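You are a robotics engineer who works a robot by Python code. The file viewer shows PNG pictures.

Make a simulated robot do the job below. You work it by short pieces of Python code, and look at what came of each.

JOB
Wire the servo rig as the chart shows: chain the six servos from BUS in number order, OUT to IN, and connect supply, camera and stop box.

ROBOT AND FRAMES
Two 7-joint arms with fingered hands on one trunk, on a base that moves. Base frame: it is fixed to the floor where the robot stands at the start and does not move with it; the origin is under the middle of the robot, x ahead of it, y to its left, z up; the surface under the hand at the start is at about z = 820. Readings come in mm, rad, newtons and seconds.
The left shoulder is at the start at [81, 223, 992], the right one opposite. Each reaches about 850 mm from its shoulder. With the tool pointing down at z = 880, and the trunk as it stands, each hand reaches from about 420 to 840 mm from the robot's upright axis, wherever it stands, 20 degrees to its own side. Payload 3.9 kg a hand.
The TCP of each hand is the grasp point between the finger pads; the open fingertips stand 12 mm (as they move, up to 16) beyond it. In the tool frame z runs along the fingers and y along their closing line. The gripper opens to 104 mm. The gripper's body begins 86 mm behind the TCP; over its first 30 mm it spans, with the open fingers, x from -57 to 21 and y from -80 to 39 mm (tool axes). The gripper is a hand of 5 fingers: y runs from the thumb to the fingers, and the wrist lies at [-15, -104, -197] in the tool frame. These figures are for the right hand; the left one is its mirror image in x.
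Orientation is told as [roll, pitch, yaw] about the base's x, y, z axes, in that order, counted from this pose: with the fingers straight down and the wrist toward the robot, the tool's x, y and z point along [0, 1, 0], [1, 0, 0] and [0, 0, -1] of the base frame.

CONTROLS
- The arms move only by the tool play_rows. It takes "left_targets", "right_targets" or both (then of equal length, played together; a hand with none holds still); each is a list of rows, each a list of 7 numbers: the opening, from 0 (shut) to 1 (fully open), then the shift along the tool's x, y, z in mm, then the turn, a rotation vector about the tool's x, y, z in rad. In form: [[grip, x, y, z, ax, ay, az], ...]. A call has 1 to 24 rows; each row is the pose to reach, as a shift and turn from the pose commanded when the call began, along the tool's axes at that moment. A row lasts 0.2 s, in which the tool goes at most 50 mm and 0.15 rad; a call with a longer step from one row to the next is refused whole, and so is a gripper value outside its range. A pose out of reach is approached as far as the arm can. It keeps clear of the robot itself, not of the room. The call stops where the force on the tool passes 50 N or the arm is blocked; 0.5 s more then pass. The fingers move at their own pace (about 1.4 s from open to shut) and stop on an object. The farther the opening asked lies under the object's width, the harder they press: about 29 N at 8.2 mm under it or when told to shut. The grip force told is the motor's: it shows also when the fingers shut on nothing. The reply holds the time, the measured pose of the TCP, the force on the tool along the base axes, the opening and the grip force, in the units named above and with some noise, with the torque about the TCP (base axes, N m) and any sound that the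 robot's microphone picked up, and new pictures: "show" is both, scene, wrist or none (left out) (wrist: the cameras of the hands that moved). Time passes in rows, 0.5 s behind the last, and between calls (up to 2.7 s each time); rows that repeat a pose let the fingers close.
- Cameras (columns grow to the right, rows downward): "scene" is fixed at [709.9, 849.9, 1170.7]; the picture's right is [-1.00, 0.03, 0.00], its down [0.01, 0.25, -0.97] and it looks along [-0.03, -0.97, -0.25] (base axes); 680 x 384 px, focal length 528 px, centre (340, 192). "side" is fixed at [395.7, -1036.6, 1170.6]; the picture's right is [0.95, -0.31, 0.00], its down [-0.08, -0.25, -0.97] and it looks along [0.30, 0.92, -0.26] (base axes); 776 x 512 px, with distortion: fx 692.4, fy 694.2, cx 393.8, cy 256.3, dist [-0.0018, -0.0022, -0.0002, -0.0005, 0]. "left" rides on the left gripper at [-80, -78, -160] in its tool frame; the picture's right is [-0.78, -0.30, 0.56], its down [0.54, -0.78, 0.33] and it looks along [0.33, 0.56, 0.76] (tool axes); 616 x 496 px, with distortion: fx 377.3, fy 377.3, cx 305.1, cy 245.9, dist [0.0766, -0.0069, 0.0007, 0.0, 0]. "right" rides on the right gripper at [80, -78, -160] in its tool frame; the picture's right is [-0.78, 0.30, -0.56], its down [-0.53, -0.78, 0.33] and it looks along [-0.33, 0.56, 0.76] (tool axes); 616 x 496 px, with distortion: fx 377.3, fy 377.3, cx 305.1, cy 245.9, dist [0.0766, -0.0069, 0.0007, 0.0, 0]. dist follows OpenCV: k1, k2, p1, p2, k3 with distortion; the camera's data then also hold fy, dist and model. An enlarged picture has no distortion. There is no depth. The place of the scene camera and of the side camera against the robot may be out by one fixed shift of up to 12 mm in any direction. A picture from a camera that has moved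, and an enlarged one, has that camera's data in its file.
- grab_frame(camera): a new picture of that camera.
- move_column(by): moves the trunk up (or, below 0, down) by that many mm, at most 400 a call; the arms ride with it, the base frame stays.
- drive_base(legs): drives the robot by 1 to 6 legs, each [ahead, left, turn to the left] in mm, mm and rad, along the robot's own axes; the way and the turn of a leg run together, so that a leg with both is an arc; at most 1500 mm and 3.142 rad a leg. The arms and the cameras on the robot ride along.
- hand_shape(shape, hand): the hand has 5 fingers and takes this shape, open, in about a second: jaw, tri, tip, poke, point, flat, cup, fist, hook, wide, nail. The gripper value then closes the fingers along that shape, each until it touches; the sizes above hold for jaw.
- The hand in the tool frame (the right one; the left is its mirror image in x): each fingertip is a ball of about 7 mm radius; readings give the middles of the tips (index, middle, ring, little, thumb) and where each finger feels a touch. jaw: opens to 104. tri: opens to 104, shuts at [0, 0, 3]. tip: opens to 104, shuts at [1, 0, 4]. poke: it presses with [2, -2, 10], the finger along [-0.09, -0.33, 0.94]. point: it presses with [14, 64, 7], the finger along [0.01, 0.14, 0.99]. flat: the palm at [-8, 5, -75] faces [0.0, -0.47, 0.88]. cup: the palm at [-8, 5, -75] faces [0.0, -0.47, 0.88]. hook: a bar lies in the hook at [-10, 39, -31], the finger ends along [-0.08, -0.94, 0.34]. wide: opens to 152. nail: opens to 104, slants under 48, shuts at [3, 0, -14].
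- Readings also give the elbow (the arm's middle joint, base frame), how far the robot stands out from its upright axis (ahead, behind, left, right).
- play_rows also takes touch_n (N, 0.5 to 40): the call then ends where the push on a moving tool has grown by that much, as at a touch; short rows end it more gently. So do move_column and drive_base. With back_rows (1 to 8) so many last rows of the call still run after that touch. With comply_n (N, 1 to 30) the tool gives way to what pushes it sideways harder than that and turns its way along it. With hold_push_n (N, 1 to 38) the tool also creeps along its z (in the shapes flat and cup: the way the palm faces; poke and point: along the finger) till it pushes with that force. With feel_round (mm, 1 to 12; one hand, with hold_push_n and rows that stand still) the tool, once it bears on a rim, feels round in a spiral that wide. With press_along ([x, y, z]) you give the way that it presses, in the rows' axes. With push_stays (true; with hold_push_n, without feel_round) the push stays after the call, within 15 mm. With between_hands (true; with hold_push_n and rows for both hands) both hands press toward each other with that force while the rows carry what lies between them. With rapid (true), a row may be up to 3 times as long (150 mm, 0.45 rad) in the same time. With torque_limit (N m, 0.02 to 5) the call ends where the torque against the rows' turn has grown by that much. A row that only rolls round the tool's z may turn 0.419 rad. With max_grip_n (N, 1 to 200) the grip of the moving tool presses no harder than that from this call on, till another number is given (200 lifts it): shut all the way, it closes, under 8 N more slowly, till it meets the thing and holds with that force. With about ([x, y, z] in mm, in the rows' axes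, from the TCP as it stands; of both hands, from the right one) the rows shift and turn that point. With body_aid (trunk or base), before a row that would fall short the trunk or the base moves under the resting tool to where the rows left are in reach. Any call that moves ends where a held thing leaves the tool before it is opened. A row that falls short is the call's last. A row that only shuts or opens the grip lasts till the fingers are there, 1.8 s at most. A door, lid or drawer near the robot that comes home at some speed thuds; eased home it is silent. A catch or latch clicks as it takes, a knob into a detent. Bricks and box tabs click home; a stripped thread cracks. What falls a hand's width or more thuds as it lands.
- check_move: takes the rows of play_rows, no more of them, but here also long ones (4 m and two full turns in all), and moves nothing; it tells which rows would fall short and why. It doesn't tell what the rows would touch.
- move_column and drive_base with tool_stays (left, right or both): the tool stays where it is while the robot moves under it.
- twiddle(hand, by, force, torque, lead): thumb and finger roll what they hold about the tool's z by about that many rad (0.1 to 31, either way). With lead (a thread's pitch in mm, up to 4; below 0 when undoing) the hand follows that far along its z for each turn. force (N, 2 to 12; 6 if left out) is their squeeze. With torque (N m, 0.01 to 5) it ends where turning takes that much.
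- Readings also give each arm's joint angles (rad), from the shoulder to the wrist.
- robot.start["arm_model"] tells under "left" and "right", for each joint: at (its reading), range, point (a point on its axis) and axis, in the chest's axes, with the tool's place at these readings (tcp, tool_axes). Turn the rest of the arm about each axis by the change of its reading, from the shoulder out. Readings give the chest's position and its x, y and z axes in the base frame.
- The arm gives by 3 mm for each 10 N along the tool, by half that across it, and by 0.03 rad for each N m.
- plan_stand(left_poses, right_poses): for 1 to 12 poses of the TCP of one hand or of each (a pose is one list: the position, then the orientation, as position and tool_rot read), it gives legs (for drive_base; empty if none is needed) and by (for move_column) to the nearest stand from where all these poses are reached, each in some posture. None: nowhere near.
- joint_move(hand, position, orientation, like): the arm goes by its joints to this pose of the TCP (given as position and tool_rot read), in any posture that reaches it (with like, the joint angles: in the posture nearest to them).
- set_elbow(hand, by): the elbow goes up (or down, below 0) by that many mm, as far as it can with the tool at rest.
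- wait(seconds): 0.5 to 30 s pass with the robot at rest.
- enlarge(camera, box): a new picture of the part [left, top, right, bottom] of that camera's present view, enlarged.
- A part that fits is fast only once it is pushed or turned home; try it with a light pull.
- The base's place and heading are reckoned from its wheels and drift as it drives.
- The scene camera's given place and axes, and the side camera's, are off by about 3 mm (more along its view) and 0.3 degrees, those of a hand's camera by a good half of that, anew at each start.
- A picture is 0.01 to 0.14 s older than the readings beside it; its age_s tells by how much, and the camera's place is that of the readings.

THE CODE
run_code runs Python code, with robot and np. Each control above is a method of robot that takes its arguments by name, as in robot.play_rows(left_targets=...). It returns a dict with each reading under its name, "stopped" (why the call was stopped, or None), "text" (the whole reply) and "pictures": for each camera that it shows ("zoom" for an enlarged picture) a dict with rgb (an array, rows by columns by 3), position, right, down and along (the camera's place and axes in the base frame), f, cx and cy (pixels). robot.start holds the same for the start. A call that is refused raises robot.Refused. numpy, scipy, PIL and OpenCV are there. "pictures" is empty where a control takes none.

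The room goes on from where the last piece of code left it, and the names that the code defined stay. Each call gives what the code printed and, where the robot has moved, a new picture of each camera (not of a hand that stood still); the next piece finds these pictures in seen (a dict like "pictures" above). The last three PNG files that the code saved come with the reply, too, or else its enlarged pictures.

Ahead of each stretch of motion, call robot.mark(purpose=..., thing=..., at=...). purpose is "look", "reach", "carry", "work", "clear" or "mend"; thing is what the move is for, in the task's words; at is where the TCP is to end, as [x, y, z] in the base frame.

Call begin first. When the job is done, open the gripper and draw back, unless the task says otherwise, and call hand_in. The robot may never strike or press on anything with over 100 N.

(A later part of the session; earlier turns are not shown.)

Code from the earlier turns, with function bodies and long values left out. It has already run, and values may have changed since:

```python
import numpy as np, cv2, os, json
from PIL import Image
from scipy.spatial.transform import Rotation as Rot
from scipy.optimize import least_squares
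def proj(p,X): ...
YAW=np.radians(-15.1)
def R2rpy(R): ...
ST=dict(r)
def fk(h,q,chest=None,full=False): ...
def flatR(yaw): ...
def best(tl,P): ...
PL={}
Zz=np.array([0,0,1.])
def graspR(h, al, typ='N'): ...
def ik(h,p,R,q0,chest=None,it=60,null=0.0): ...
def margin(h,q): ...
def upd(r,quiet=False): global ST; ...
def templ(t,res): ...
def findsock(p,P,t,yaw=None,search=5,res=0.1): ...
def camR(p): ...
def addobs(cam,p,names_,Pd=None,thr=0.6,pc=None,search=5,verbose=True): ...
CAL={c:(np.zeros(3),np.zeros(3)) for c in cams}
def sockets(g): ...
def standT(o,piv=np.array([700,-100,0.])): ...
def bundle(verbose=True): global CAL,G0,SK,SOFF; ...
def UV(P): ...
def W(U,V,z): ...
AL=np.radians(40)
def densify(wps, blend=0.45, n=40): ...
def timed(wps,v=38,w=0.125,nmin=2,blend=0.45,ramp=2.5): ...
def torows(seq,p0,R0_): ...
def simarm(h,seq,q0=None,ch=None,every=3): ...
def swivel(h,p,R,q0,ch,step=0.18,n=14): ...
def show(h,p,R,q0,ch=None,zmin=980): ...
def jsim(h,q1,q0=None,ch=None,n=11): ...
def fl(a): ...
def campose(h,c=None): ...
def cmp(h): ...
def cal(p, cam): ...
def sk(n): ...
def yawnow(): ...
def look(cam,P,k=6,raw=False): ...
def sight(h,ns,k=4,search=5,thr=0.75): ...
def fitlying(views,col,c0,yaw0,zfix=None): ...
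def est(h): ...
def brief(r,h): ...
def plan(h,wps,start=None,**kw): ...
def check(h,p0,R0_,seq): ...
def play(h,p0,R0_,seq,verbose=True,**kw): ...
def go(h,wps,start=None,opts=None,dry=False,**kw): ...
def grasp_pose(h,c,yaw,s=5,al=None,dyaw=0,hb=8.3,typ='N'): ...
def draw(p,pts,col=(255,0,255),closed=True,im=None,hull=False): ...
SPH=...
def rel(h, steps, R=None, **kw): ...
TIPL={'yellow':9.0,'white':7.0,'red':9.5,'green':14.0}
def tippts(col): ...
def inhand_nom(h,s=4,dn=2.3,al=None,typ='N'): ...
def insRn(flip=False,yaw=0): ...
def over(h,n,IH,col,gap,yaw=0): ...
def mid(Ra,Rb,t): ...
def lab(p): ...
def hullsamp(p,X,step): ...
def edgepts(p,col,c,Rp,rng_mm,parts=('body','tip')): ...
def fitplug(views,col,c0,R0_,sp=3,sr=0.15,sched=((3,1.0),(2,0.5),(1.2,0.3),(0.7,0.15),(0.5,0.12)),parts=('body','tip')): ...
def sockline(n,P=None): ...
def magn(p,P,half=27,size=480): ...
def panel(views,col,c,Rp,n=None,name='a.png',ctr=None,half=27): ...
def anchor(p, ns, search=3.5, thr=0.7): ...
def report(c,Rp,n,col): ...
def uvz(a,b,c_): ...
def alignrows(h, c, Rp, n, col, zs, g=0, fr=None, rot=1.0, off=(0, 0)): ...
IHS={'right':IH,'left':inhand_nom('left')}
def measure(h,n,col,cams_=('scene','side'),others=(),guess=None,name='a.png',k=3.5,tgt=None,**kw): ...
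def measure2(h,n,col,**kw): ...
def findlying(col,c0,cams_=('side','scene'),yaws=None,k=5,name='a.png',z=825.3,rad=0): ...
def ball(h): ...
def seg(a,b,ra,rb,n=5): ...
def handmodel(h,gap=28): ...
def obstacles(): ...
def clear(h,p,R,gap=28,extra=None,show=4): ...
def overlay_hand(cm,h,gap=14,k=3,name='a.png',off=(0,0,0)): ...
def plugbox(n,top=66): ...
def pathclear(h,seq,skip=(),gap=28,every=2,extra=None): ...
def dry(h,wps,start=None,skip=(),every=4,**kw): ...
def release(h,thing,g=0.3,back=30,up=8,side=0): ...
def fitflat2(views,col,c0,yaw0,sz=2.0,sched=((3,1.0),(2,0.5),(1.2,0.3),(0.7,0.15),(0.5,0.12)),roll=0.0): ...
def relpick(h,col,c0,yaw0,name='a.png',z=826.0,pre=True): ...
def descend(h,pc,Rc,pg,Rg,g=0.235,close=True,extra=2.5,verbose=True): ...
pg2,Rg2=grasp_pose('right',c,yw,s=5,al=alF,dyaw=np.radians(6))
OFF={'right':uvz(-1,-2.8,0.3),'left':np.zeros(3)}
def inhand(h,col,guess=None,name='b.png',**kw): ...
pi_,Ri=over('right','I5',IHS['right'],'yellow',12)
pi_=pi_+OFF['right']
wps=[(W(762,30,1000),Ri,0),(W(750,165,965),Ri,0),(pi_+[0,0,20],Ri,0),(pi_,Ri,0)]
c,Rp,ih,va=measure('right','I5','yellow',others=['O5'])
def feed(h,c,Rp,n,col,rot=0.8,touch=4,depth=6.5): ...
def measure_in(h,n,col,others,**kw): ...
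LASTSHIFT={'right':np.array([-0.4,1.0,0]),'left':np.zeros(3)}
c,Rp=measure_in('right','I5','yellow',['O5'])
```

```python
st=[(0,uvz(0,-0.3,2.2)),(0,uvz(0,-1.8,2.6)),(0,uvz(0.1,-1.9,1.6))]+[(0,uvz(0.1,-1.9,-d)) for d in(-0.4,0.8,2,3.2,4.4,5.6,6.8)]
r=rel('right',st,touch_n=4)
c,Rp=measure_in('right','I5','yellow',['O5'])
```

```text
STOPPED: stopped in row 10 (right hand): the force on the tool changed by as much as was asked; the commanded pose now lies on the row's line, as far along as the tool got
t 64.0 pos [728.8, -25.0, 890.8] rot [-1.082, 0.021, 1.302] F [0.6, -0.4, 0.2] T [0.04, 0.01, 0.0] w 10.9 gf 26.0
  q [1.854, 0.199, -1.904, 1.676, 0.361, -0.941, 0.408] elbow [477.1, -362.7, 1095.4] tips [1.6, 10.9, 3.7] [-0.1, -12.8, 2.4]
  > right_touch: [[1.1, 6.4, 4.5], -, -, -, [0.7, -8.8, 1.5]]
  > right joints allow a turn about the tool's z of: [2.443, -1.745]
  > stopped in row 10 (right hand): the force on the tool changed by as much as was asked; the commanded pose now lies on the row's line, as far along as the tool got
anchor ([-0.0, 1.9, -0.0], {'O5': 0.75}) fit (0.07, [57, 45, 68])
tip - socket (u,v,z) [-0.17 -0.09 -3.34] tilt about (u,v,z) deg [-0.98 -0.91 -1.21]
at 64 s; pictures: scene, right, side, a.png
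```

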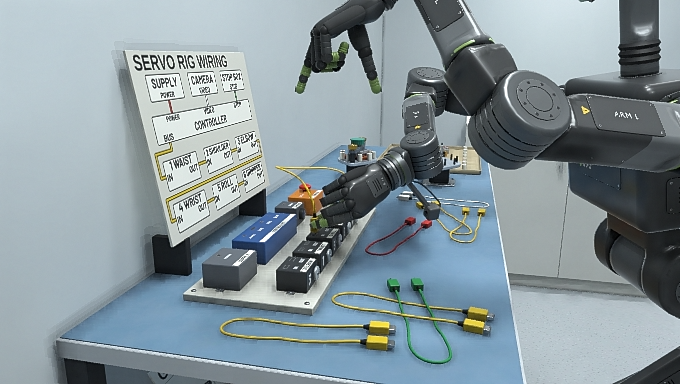

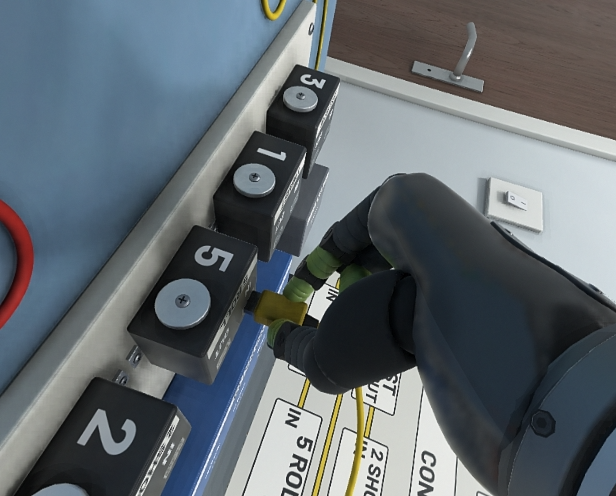

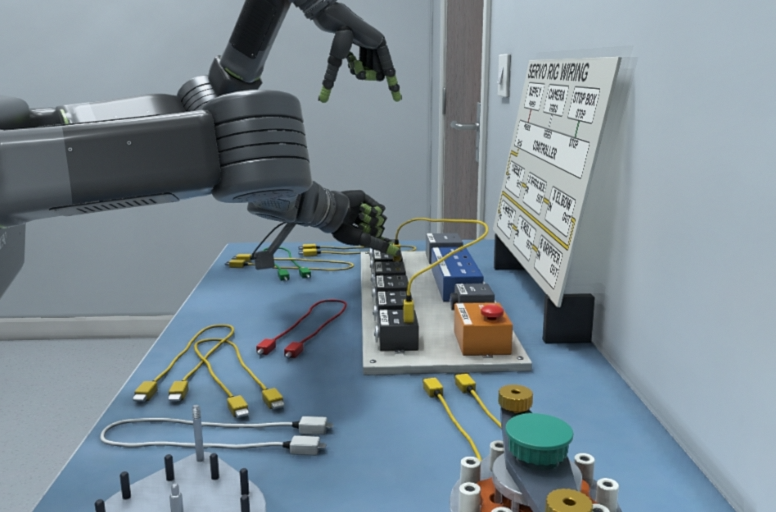

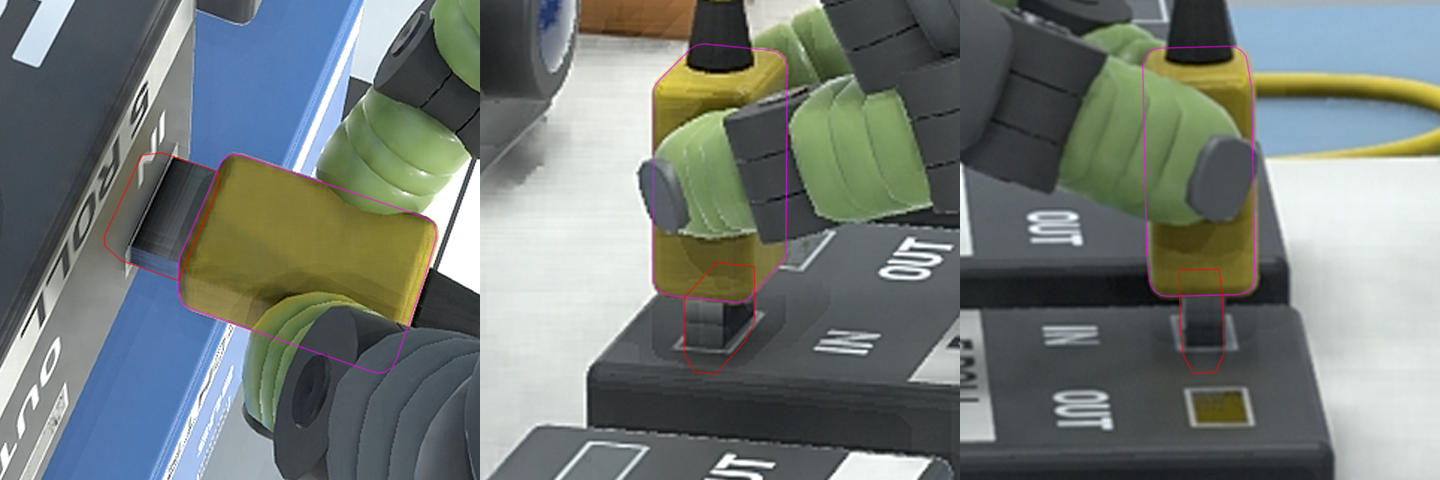

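```python
def press(h,F=16,roll=0.035,side=-1.0,du=0.0,D=26,g=0):
    sg=1 if h=='right' else -1;st=[]
    for d in np.arange(2,D+0.1,2.0):
        f=min(1,d/12);st.append((g,uvz(du*f,sg*side*f,-d),uvz(sg*roll*f,0,0)))
    return rel(h,st,touch_n=F)
r=press('right')
c,Rp=measure_in('right','I5','yellow',[])
```

```text
STOPPED: stopped in row 11 (right hand): the force on the tool changed by as much as was asked; the commanded pose now lies on the row's line, as far along as the tool got
t 66.8 pos [729.9, -25.6, 885.0] rot [-1.089, -0.029, 1.301] F [-1.4, -0.6, 3.9] T [0.0, 0.03, -0.01] w 10.1 gf 29.4
  q [1.803, 0.216, -1.885, 1.681, 0.274, -0.942, 0.45] elbow [482.7, -370.9, 1078.3] tips [1.6, 10.9, 3.7] [-0.9, -13.3, 2.0]
  > right_touch: [[0.2, 8.3, 3.7], -, -, -, [0.0, -8.5, 1.5]]
  > right joints allow a turn about the tool's z of: [2.443, -1.92]
  > heard: snap
  > stopped in row 11 (right hand): the force on the tool changed by as much as was asked; the commanded pose now lies on the row's line, as far along as the tool got
anchor None fit (0.09, [54, 44, 67])
tip - socket (u,v,z) [ 0.18 -1.26 -9.22] tilt about (u,v,z) deg [-1.08 -1.11 -2.66]
at 67 s; pictures: scene, right, side, a.png
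```

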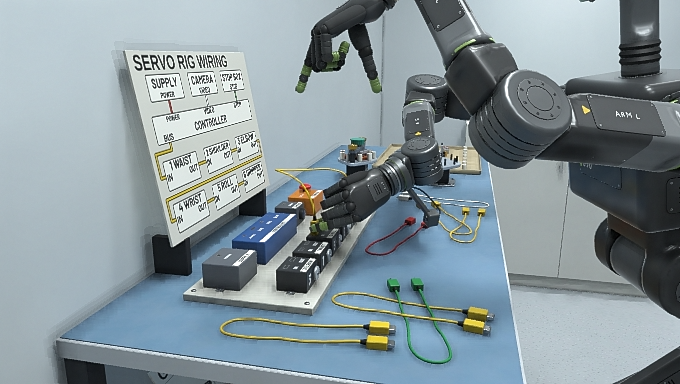

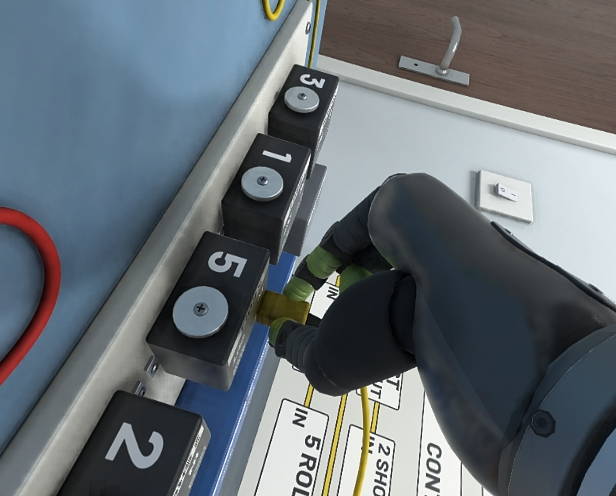

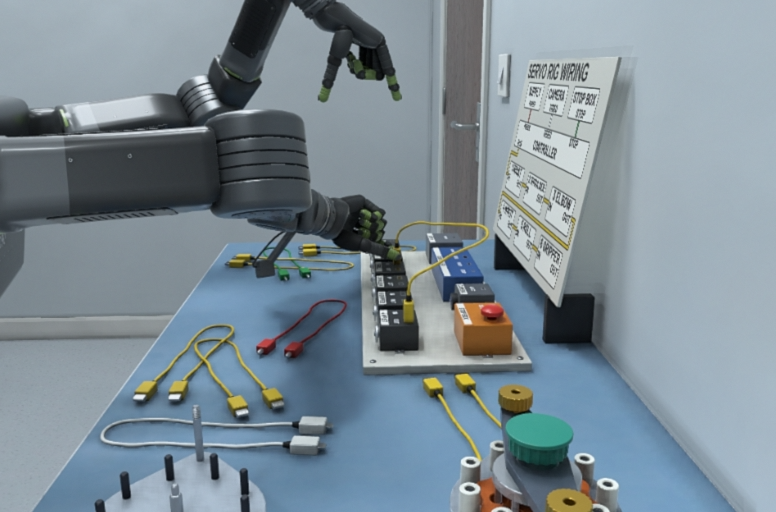

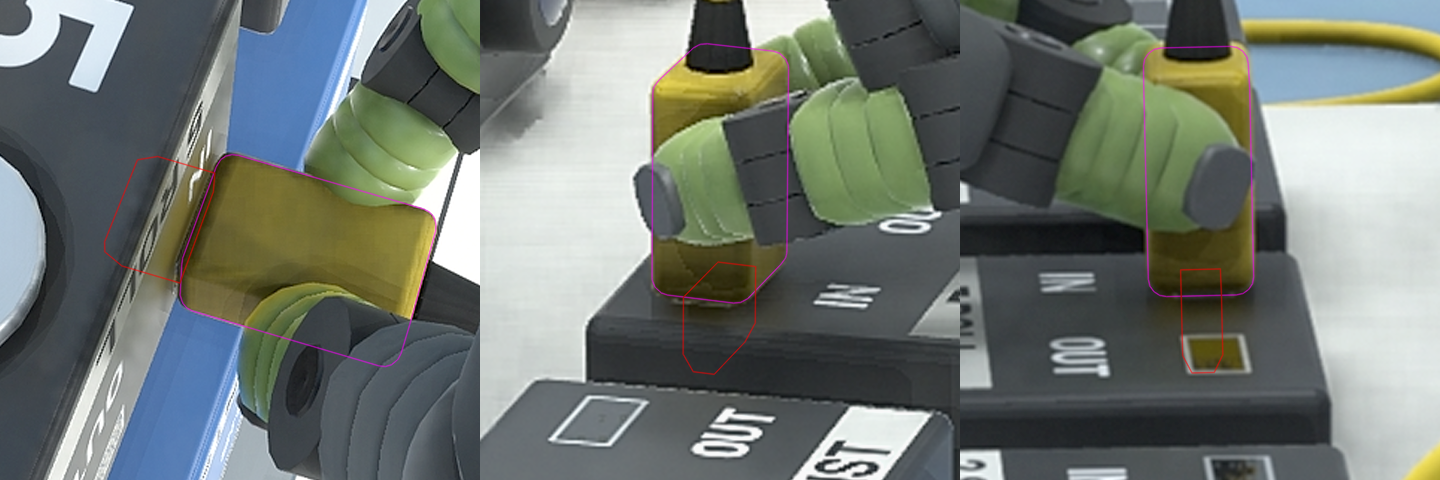

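```python
DONE=['O4','I5']
def findlying2(col,c0,yaw0,cams_=('side','scene'),k=6,name='a.png'):
    vs=[look(cm,c0,k if cm in('side','scene') else 3.5) for cm in cams_]
    c,yw,e=fitflat2(vs,col,np.array(c0,float),yaw0,sz=3,sched=((5,2),(3,1.0),(2,0.5),(1.2,0.3),(0.7,0.15),(0.5,0.12)))
    print('plug',c,'UV',UV(c),'yaw',round(np.degrees(yw),1),'rel rig',round(np.degrees(yw-YAW),1),e);panel(vs,col,c,flatR(yw),None,name,ctr=c);return np.array([*c,yw])
PL['W1']=findlying2('white',[519,-420,824],np.radians(-23));PL['W2']=findlying2('white',[504,-455,824],np.radians(-23),name='b.png')
for k in('W1','W2'):
    pg,Rg=grasp_pose('right',PL[k][:3]+[0,0,2],PL[k][3],s=5);print(k);show('right',pg,Rg,[1.72,0.88,-1.52,2.2,0.3,-1.5,2.3],zmin=1020)
```

```text
plug [ 519.81 -422.    823.81] UV [ 611.8 -272.   823.8] yaw -22.3 rel rig -7.2 (0.22, [163, 92])
plug [ 505.37 -455.68  823.54] UV [ 606.6 -308.3  823.5] yaw -25.0 rel rig -9.9 (0.17, [164, 69])
W1
no 123.29269581123876 0.6153515903255271
W2
no 111.22761889498253 0.55005150161573
at 67 s; pictures: a.png, b.png
```

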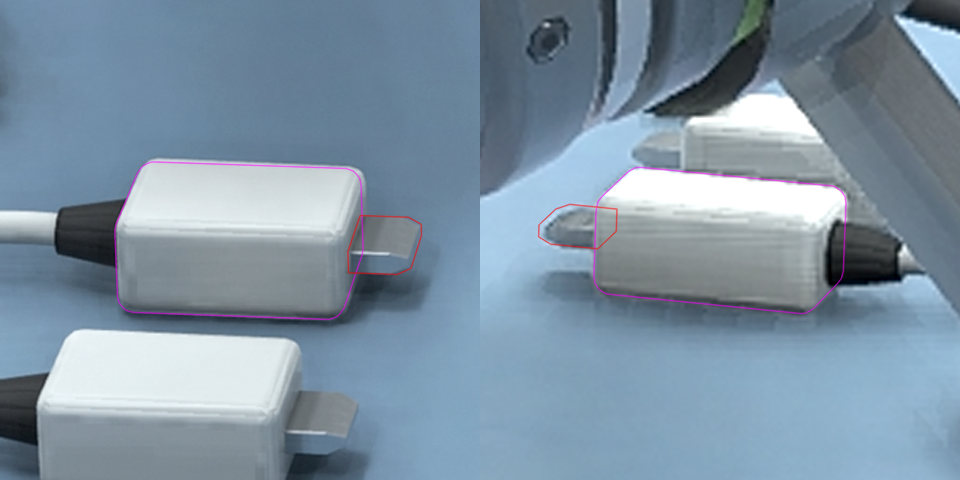

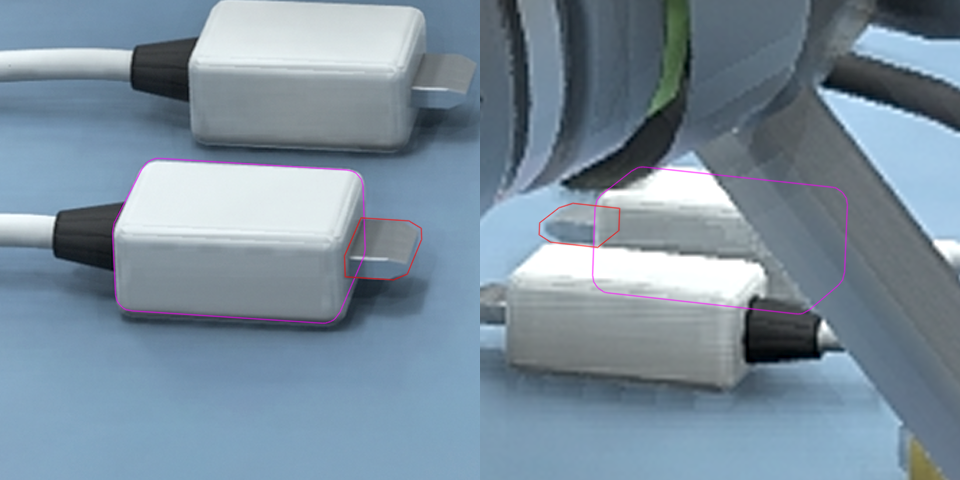

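```python
def release(h,thing,g=0.28,back=30,up=8,side=0,unload=0):
    p,R=est(h);d=-R[:,2]*back+Zz*up;s=R[:,1]*side+Zz*unload
    robot.mark(purpose='clear',thing=thing,at=fl(p+d))
    return rel(h,[(g,s*0.7),(g,s),(g,s+d*0.2),(g,s+d*0.6),(g,s+d)],R=R)
release('right','bus plug in 5 ROLL IN',unload=2.5)
pgW,RgW=grasp_pose('right',PL['W1'][:3]+[0,0,2],PL['W1'][3],s=5)
p0,Rn=est('right')
Rpark=mid(Rn,RgW,0.55);ppark=np.array([640,-470,1010.])
wps=[(p0+uvz(-45,-40,55),mid(Rn,Rpark,0.1),0.28),(np.array([620,-270,1000.]),mid(Rn,Rpark,0.55),0.28),(ppark,Rpark,0.28)]
seq=dry('right',wps,v=45,w=0.13,skip=['I5'])
```

```text
t 68.8 pos [703.0, -19.2, 906.5] rot [-1.084, -0.017, 1.301] F [-1.1, 0.0, -0.5] T [-0.03, -0.02, 0.01] w 28.6 gf 0.0
  q [1.852, 0.215, -1.857, 1.777, 0.342, -1.031, 0.433] elbow [479.1, -367.2, 1095.0] tips [0.1, 22.0, 3.9] [0.6, -22.4, 2.9]
  > right joints allow a turn about the tool's z of: [2.443, -1.92]
16 rows; every row is in reach
0 [694. -23. 916.] [ 1.88  0.23 -1.86  1.82  0.38 -1.03  0.41] m 0.64 el [ 479. -373. 1104.] err 0.0 0.0
4 [ 638. -129.  976.] [ 2.27  0.57 -1.97  2.1   0.98 -0.77 -0.2 ] m 0.41 el [ 407. -477. 1200.] err 0.0 0.0
8 [ 625. -272.  998.] [ 2.53  0.88 -2.16  2.03  1.83 -0.85 -1.46] m 0.41 el [ 320. -557. 1211.] err 0.0 0.0
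12 [ 633. -405. 1007.] [ 2.56  0.99 -2.18  1.77  1.97 -1.31 -2.22] m 0.38 el [ 296. -580. 1194.] err 0.0 0.0
15 [ 640. -470. 1010.] [ 2.56  1.   -2.22  1.64  1.9  -1.47 -2.54] m 0.34 el [ 294. -582. 1193.] err 0.0 0.0
clear [('servo5', 40.6, 0, [1, -22, 5]), ('servo1', 44.9, 0, [1, 21, 6]), ('servo2', 50.7, 0, [1, -22, 5]), ('plate', 74.6, 0, [1, -22, 5]), ('plugO4', 86.4, 8, [1, 21, 6]), ('servo3', 96.6, 0, [2, 29, -9])]
at 69 s; pictures: scene, right, side
```

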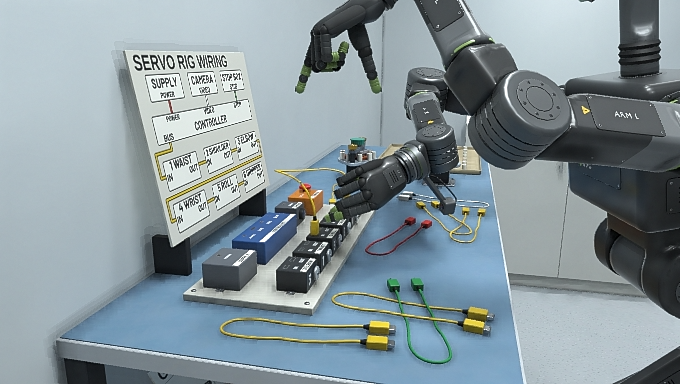

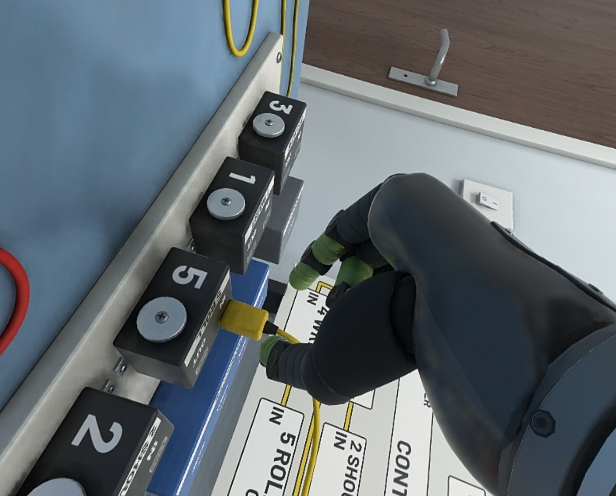

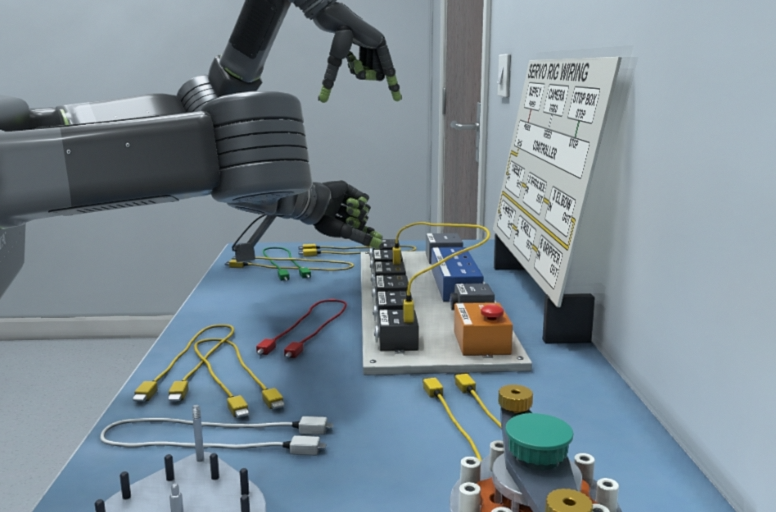

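```python
RF2=Rg2.copy()
Rpark=mid(Rn,RF2,0.5);ppark=np.array([660,-480,1020.])
wpsR=[(p0+uvz(-45,-40,55),mid(Rn,Rpark,0.1),0.28),(np.array([640,-270,1000.]),mid(Rn,Rpark,0.55),0.28),(ppark,Rpark,0.28)]
seq=dry('right',wpsR,v=45,w=0.13,skip=['I5'])
PL['R1']=findlying2('red',[534,-226,824.5],np.radians(-124));PL['R2']=findlying2('red',[503,-205,824.5],np.radians(-124),name='b.png')
pg,Rg=grasp_pose('left',PL['R1'][:3]+[0,0,1.5],PL['R1'][3],s=4)
print('R1');show('left',pg,Rg,[1.6,0.5,-1.5,1.8,1.2,-0.9,0.3],zmin=1000)
for n in('POW','SUP'):
    print(n);show('left',*over('left',n,inhand_nom('left'),'red',5),[1.6,0.5,-1.5,1.2,0.6,-0.9,0.3],zmin=1020)
```

```text
14 rows; every row is in reach
0 [694. -23. 916.] [ 1.86  0.23 -1.84  1.82  0.35 -1.07  0.45] m 0.63 el [ 480. -371. 1098.] err 0.0 0.0
4 [ 645. -143.  979.] [ 1.9   0.56 -1.73  2.22  0.32 -1.36  0.7 ] m 0.29 el [ 442. -473. 1108.] err 0.0 0.0
8 [ 645. -314. 1004.] [ 1.88  1.05 -1.63  2.35  0.32 -1.31  0.92] m 0.16 el [ 336. -589. 1086.] err 0.0 0.0
12 [ 659. -468. 1019.] [ 1.88  1.36 -1.56  2.2   0.44 -1.14  1.07] m 0.32 el [ 244. -631. 1074.] err 0.0 0.0
13 [ 660. -480. 1020.] [ 1.88  1.38 -1.55  2.18  0.46 -1.13  1.08] m 0.34 el [ 239. -632. 1073.] err 0.0 0.0
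clear [('servo5', 39.8, 0, [1, -22, 5]), ('servo1', 45.7, 0, [1, 21, 6]), ('servo2', 50.1, 0, [1, -22, 5]), ('plate', 73.8, 0, [1, -22, 5]), ('plugO4', 82.9, 6, [1, -22, 5]), ('servo3', 97.0, 0, [2, 29, -9])]
plug [ 535.28 -226.43  823.79] UV [575.8 -79.2 823.8] yaw -123.9 rel rig -108.8 (0.08, [122, 84])
plug [ 503.78 -205.12  823.85] UV [539.8 -66.8 823.8] yaw -124.0 rel rig -108.9 (0.06, [122, 83])
R1
   [ 2.09  0.2  -2.3   1.81 -0.17 -0.07  3.  ] 0.0 [ 467.  183. 1161.]
   [ 2.08  0.21 -2.3   1.81 -0.09 -0.07  2.92] 0.09 [ 467.  184. 1160.]
   [ 2.07  0.22 -2.28  1.81  0.11 -0.07  2.71] 0.28 [ 468.  186. 1157.]
   [ 2.06  0.22 -2.27  1.81  0.31 -0.07  2.5 ] 0.3 [ 468.  189. 1153.]
   [ 2.05  0.24 -2.25  1.81  0.5  -0.08  2.29] 0.32 [ 469.  192. 1149.]
   [ 2.03  0.25 -2.23  1.81  0.7  -0.09  2.08] 0.34 [ 470.  196. 1144.]
   [ 2.01  0.27 -2.2   1.81  0.89 -0.12  1.87] 0.37 [ 470.  201. 1137.]
   [ 1.97  0.29 -2.15  1.81  1.06 -0.16  1.66] 0.42 [ 471.  209. 1125.]
   [ 1.9   0.33 -2.06  1.81  1.18 -0.23  1.47] 0.51 [ 472.  221. 1103.]
   [ 1.78  0.38 -1.92  1.81  1.24 -0.35  1.32] 0.65 [ 471.  235. 1070.]
   [ 1.64  0.41 -1.75  1.81  1.24 -0.49  1.2 ] 0.7 [ 466.  244. 1030.]
POW
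   [ 1.88  0.4  -2.02  0.9   2.86 -0.65 -2.27] 0.0 [ 466.  243. 1098.]
   [ 1.84  0.42 -1.91  0.9   2.73 -0.67 -2.2 ] 0.14 [ 465.  247. 1088.]
   [ 1.78  0.43 -1.75  0.9   2.52 -0.7  -2.11] 0.34 [ 465.  251. 1070.]
   [ 1.7   0.44 -1.58  0.9   2.32 -0.75 -2.03] 0.54 [ 464.  253. 1052.]
   [ 1.63  0.43 -1.4   0.9   2.13 -0.8  -1.97] 0.73 [ 464.  251. 1032.]
SUP
   [ 1.79  0.41 -1.92  0.56  2.86 -0.95 -2.41] 0.0 [ 467.  245. 1073.]
   [ 1.78  0.42 -1.86  0.56  2.8  -0.96 -2.39] 0.07 [ 467.  246. 1069.]
   [ 1.73  0.42 -1.67  0.56  2.6  -0.98 -2.34] 0.27 [ 466.  248. 1057.]
   [ 1.67  0.42 -1.47  0.56  2.4  -1.01 -2.29] 0.46 [ 466.  248. 1045.]
   [ 1.62  0.42 -1.28  0.56  2.2  -1.05 -2.25] 0.53 [ 466.  246. 1033.]
   [ 1.57  0.4  -1.08  0.56  2.01 -1.1  -2.22] 0.53 [ 466.  241. 1021.]
   [ 1.58 -0.09  1.12  0.56 -0.1  -1.53 -2.53] 0.32 [ 485.  121. 1021.]
   [ 1.63 -0.1   1.32  0.56 -0.29 -1.52 -2.58] 0.3 [ 486.  116. 1033.]
   [ 1.69 -0.11  1.52  0.56 -0.48 -1.49 -2.64] 0.29 [ 487.  114. 1047.]
at 69 s; pictures: scene, side, a.png, b.png
```

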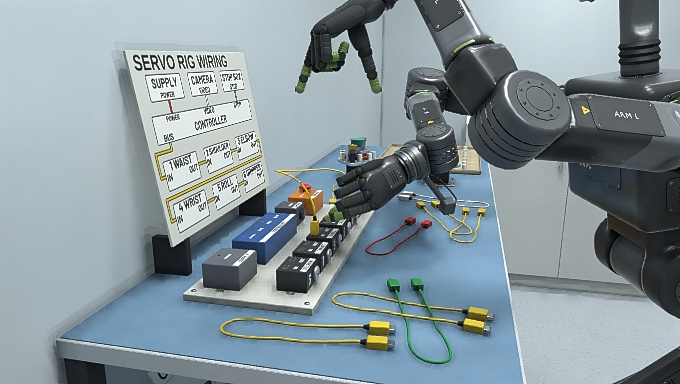

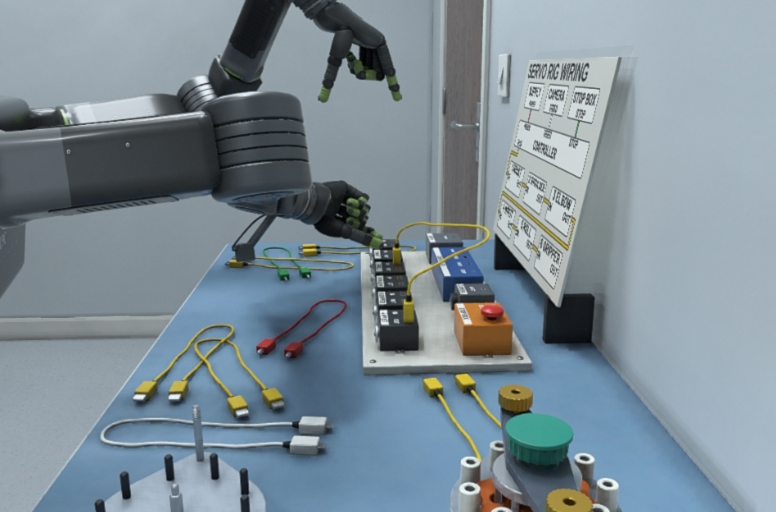

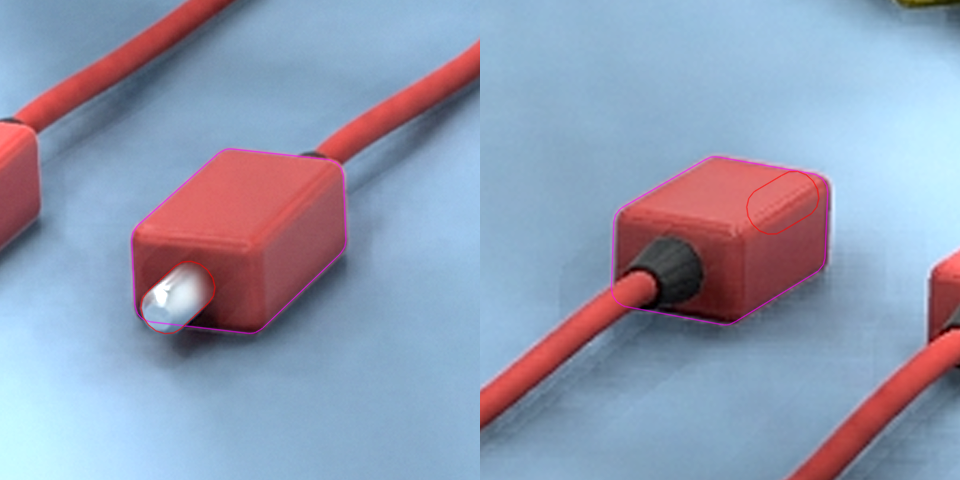

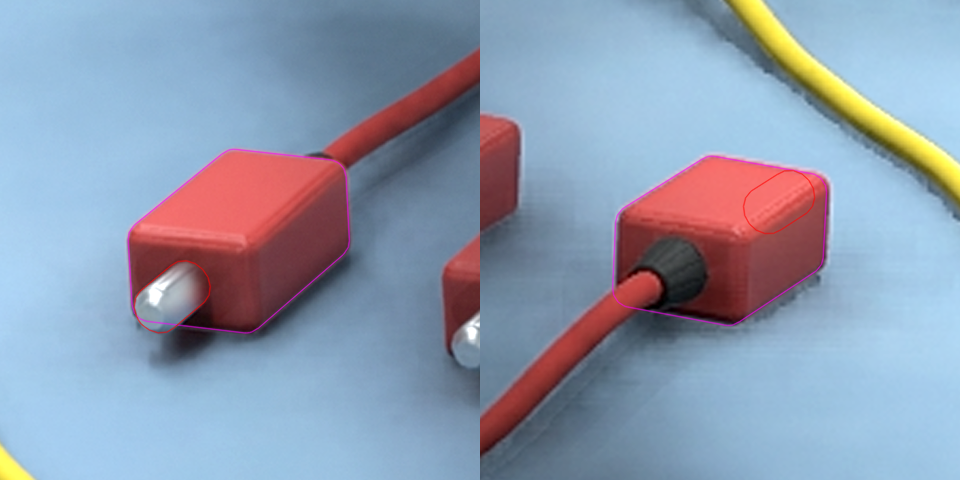

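```python
robot.mark(purpose='clear',thing='right hand, out of the left hand\'s way',at=fl(ppark))
r=go('right',wpsR,v=45,w=0.13)
p0,Rn=est('left')
wps=[(np.array([590,-120,1000.]),mid(Rn,Rg,0.6),0.4),(pg+[0,0,70],Rg,0.27),(pg+[0,0,24],Rg,0.27)]
seq=dry('left',wps,v=42,w=0.13,every=2)
```

```text
t 72.8 pos [663.3, -482.2, 1018.2] rot [-0.279, -0.645, -0.047] F [-0.1, -0.4, -0.4] T [-0.02, -0.02, 0.0] w 28.6 gf 0.1
  q [1.834, 1.372, -1.517, 2.171, 0.45, -1.134, 1.08] elbow [241.2, -634.1, 1071.1] tips [0.1, 22.0, 3.9] [-0.7, -22.2, 3.1]
  > right joints allow a turn about the tool's z of: [1.92, -3.84]
12 rows; every row is in reach
0 [ 689.   20. 1118.] [ 1.76  0.28 -0.71  1.4   0.83 -2.    0.69] m 0.01 el [ 475.  206. 1088.] err 0.0 0.0
2 [ 656.  -27. 1078.] [ 1.61  0.26 -0.64  1.59  0.91 -1.98  0.8 ] m 0.03 el [ 477.  201. 1040.] err 0.0 0.0
4 [ 617.  -83. 1031.] [ 1.43  0.22 -0.6   1.75  0.96 -1.9   0.89] m 0.11 el [471. 187. 983.] err 0.0 0.0
6 [ 582. -138.  981.] [ 1.23  0.17 -0.6   1.86  0.97 -1.75  0.91] m 0.26 el [452. 171. 923.] err 0.0 0.0
8 [ 553. -193.  927.] [ 1.04  0.11 -0.65  1.87  0.96 -1.55  0.83] m 0.46 el [421. 153. 866.] err 0.0 0.0
10 [ 540. -219.  868.] [ 0.88  0.1  -0.69  1.83  0.93 -1.38  0.71] m 0.51 el [387. 150. 828.] err 0.0 0.0
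11 [ 540. -219.  855.] [ 0.86  0.11 -0.7   1.83  0.93 -1.36  0.69] m 0.51 el [382. 152. 822.] err 0.0 0.0
clear [('servo6', 41.7, 11, [42, 22, -85]), ('plate', 43.0, 11, [28, 24, -32]), ('servo4', 49.0, 11, [11, 32, -41]), ('servo2', 56.4, 11, [42, 22, -85]), ('plugO4', 88.5, 10, [-4, 34, -34]), ('servo5', 117.1, 11, [42, 22, -85])]
at 73 s; pictures: scene, right, side
```

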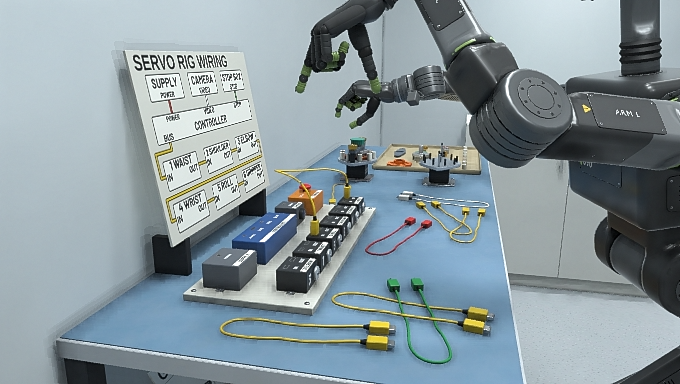

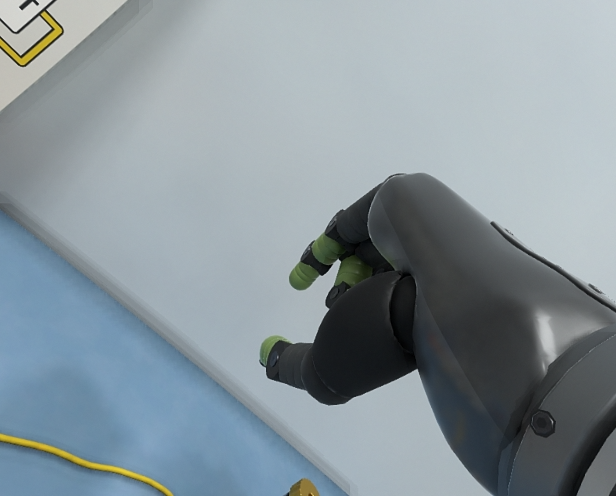

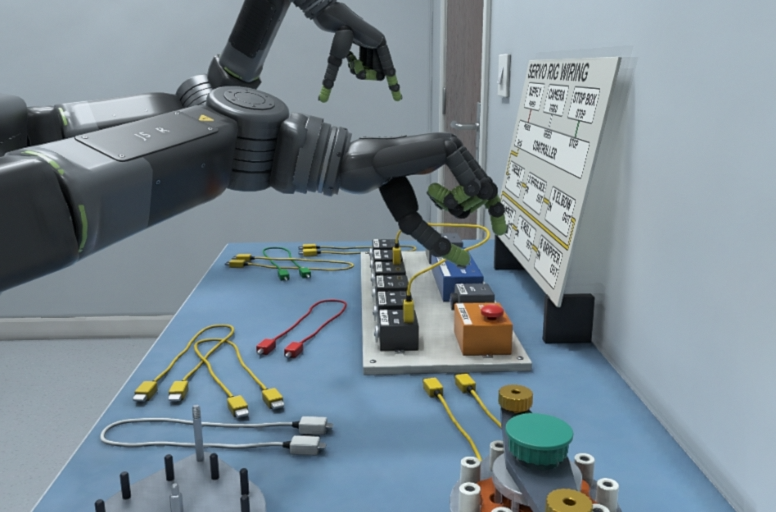

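```python
pv=pg+uvz(-10,15,85);qv,ep,er=ik('left',pv,Rg,[1.8,0.42,-1.75,1.85,1.25,-0.55,1.25]);print(qv,ep,fk('left',qv,None,True)[2][3]);jsim('left',qv,n=6)
```

```text
[ 1.85  0.49 -1.73  1.9   1.49 -0.54  1.15] 0.00020521100751471675 [ 454.53  263.44 1094.71]
0.0 tcp [ 693.   28. 1125.] wrist [ 589.   42. 1322.] elbow [ 474.  207. 1095.] zmin 1117.0 Umax 720.0
0.2 tcp [ 703.  -38. 1105.] wrist [ 578.    5. 1285.] elbow [ 471.  217. 1096.] zmin 1089.0 Umax 749.0
0.4 tcp [ 688. -103. 1066.] wrist [ 568.  -22. 1236.] elbow [ 468.  228. 1096.] zmin 1047.0 Umax 751.0
0.6 tcp [ 650. -155. 1014.] wrist [ 557.  -37. 1179.] elbow [ 464.  239. 1096.] zmin 995.0 Umax 727.0
0.8 tcp [ 595. -188.  960.] wrist [ 543.  -39. 1119.] elbow [ 460.  251. 1096.] zmin 946.0 Umax 680.0
1.0 tcp [ 534. -202.  916.] wrist [ 525.  -29. 1058.] elbow [ 455.  263. 1095.] zmin 910.0 Umax 624.0
at 73 s; pictures: none, as the robot has not moved
```

```python
robot.mark(purpose='reach',thing='first plug of the red supply cable',at=fl(pg))
r=upd(robot.joint_move(hand='left',position=fl(pv),orientation=fl(R2rpy(Rg)),like=fl(qv)));brief(r,'left')
p0,Rn=est('left');d=pg+[0,0,24]-p0;rv=Rot.from_matrix(Rg@Rn.T).as_rotvec()
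r=rel('left',[(g,d*f,rv*f) for g,f in((0.85,0.06),(0.7,0.2),(0.57,0.4),(0.45,0.6),(0.35,0.78),(0.29,0.92),(0.27,1.0))])
c,yw,(pc,Rc)=relpick('left','red',PL['R1'][:3],PL['R1'][3]);cmp('left')
pg2,Rg2=grasp_pose('left',c,yw,s=4);print('shift',pg2-pc,np.degrees(Rot.from_matrix(Rg2@Rc.T).as_rotvec()))
v=look('left',pc,4);im=v['rgb'].copy()
for i,rad in((0,6.5),(4,7.5)): im=draw(v,pc+Rc@(np.array(ST['left_fingertips'][i])+[0,0,2.3])+SPH*rad,(255,255,0),im=im,hull=True)
Image.fromarray(im).save('b.png')
```

```text
t 75.9 pos [533.7, -202.2, 916.6] rot [-0.694, -0.001, -0.593] F [0.4, -0.4, -0.8] T [-0.01, -0.02, 0.04] w 104.0 gf 0.0
  q [1.799, 0.492, -1.66, 1.908, 1.452, -0.597, 1.148] elbow [453.4, 264.5, 1079.6] tips [-0.9, 58.7, 2.0] [0.0, -59.9, 1.8]
t 77.8 pos [540.3, -218.8, 857.1] rot [-0.704, -0.003, -0.595] F [-0.2, -0.3, 0.7] T [-0.03, -0.04, 0.01] w 31.9 gf 7.8
  q [1.691, 0.429, -1.721, 1.836, 1.309, -0.513, 1.182] elbow [462.5, 247.6, 1042.9] tips [-1.5, 19.3, 3.0] [-1.4, -18.6, 2.6]
  > left joints allow a turn about the tool's z of: [0.175, -2.793]
plug [ 532.45 -227.16  828.01] [573.2 -80.6 828. ] yaw -124.2 (0.0, [115])
left cam-derived [ 538.71 -218.15  858.14] minus reading [-1.59  0.65  1.04] [0.0037, -0.0011, 0.0021]
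shift [ -1.33  -1.75 -24.01] [ 0.16  0.02 -0.2 ]
at 78 s; pictures: scene, left, side, a.png, b.png
```

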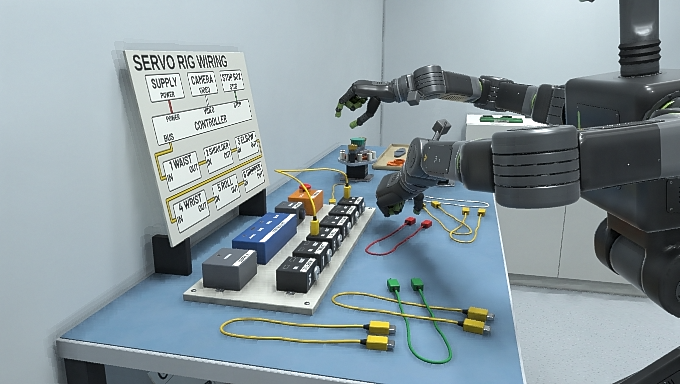

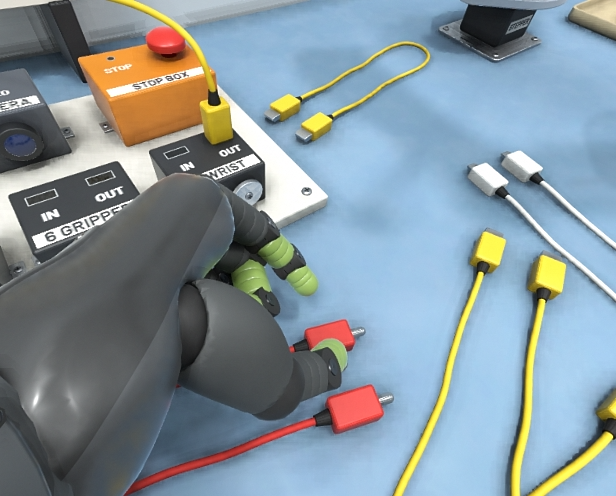

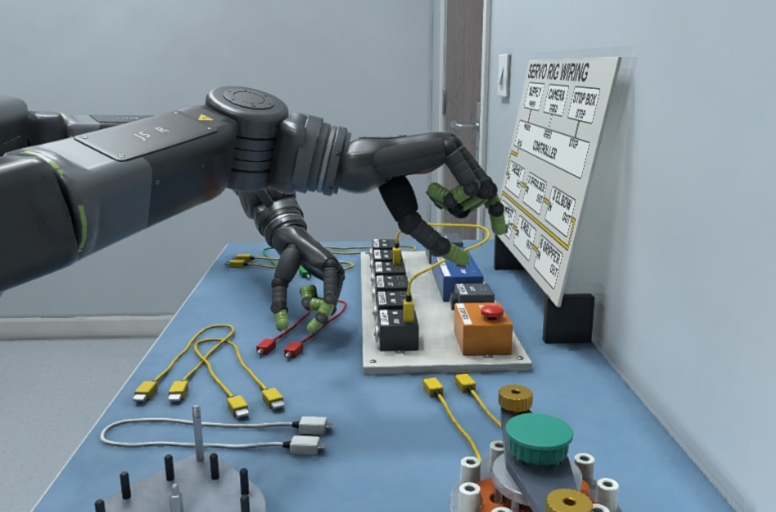

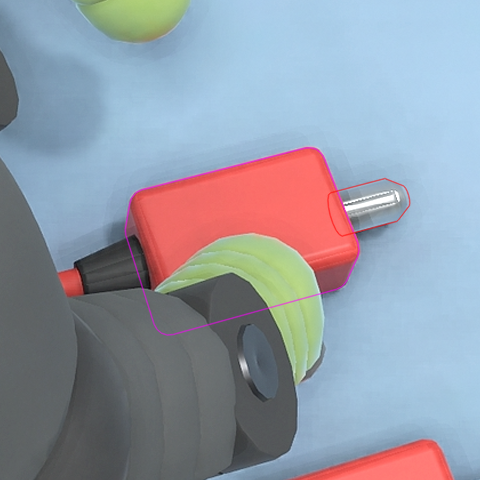

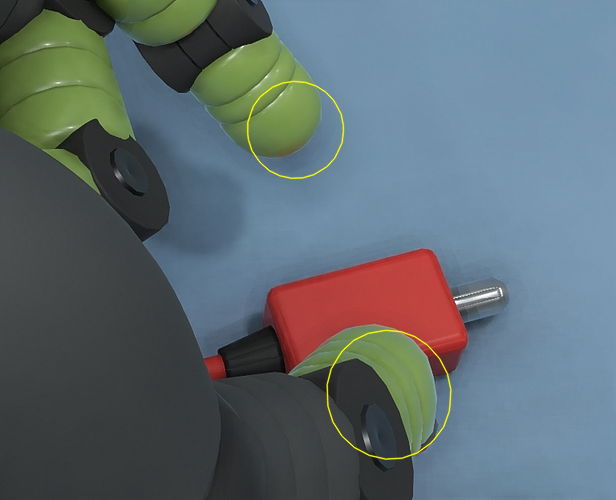

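```python
def greenm(rgb):
    f=cv2.GaussianBlur(rgb.astype(np.float32),(0,0),1.0)+5;return (f[...,1]-f[...,2])/f[...,1]-0.12
def fitballs(h,tips,name):
    raw=look(h,campose(h)[0],4,raw=True);v=cal(raw,h);pc,Rc=campose(h,raw);m=greenm(v['rgb']);im=v['rgb'].copy();out=[]
    cs,_=cv2.findContours((m>0).astype(np.uint8),cv2.RETR_LIST,cv2.CHAIN_APPROX_NONE);P=np.vstack([c[:,0] for c in cs if len(c)>60])+0.5
    for i,rad,sl in((0,6.6,-0.5),(4,7.6,0.5)):
        B=np.array(tips[i])+2.7*np.array([0,sl,0.86]);X=pc+Rc@B;uv=proj(v,X);sc=v['f']/((X-v['position'])@v['along']);dirn=proj(v,pc+Rc@(B+np.array([0,sl,0.86])))-uv;dirn/=np.linalg.norm(dirn);x=uv.copy()
        for tol in(30,12,5):
            d=P-x;n=np.linalg.norm(d,axis=1);k=(np.abs(n-rad*sc)<tol)&((d@dirn)/n>(0.0 if i==0 else 0.3))
            x=least_squares(lambda y:np.linalg.norm(P[k]-y,axis=1)-rad*sc,x,loss='cauchy',f_scale=tol/4).x
        out.append((uv-x)/sc);cv2.circle(im,(int(x[0]),int(x[1])),int(rad*sc),(255,0,255),1)
    Image.fromarray(im).save(name);print(h,'camera shift asked (right,down): index',out[0],'thumb',out[1]);return np.mean(out,0)
sR=fitballs('right',ST['right_fingertips'],'a.png');sL=fitballs('left',ST['left_fingertips'],'b.png');print(sR,sL)
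```

```text
right camera shift asked (right,down): index [1.69 1.2 ] thumb [ 2.71 -0.43]
left camera shift asked (right,down): index [3.67 4.18] thumb [ 1.79 -0.54]
[2.2  0.38] [2.73 1.82]
at 78 s; pictures: a.png, b.png
```

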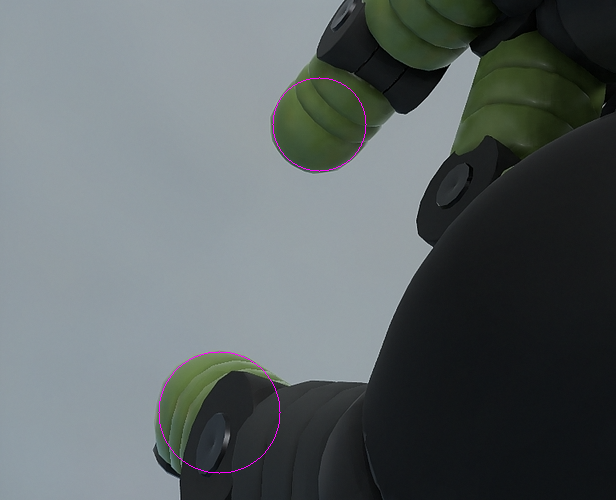

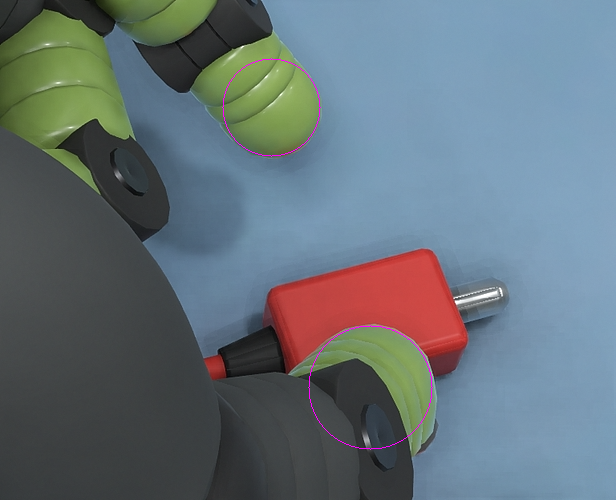

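```python
CAL['right']=(CAL['right'][0]+[2.2,0.4,0],CAL['right'][1]);CAL['left']=(CAL['left'][0]+[2.7,1.8,0],CAL['left'][1])
def ball(h): return np.array([0.9 if h=='right' else -0.9,0,5.6])
OFF={'right':uvz(-0.4,-1,2.7),'left':uvz(-2,-2,3)}
c,yw,(pc,Rc)=relpick('left','red',c,yw,z=827)
pg2,Rg2=grasp_pose('left',c,yw,s=4);print('shift',pg2-pc)
r=descend('left',pc,Rc,pg2+Rg2[:,1]*0.8,Rg2,g=0.235)
IHS['left']=inhand('left','red',guess=inhand_nom('left'))
```

```text
plug [ 529.39 -227.83  827.02] [570.5 -82.1 827. ] yaw -124.1 (0.01, [112])
shift [ -4.67  -2.82 -25.11]
t 81.8 pos [538.0, -223.5, 832.0] rot [-0.701, 0.001, -0.593] F [0.9, -0.2, 1.8] T [-0.01, 0.04, -0.03] w 10.0 gf 12.8
  q [1.635, 0.417, -1.731, 1.826, 1.227, -0.501, 1.215] elbow [464.0, 241.9, 1026.4] tips [-3.6, 11.8, 3.7] [-0.6, -13.9, 2.7]
  > left_touch: [[-3.1, 8.2, 4.0], -, -, -, [-0.8, -9.3, 3.8]]
  > left joints allow a turn about the tool's z of: [0.175, -2.793]
  > a touch in row 11; it went on from row 12
in hand [-3.54 -0.59 10.35] rot vs 40deg grasp [4.13 1.99 7.93] (0.05, [114])
at 82 s; pictures: scene, left, side, a.png, b.png
```

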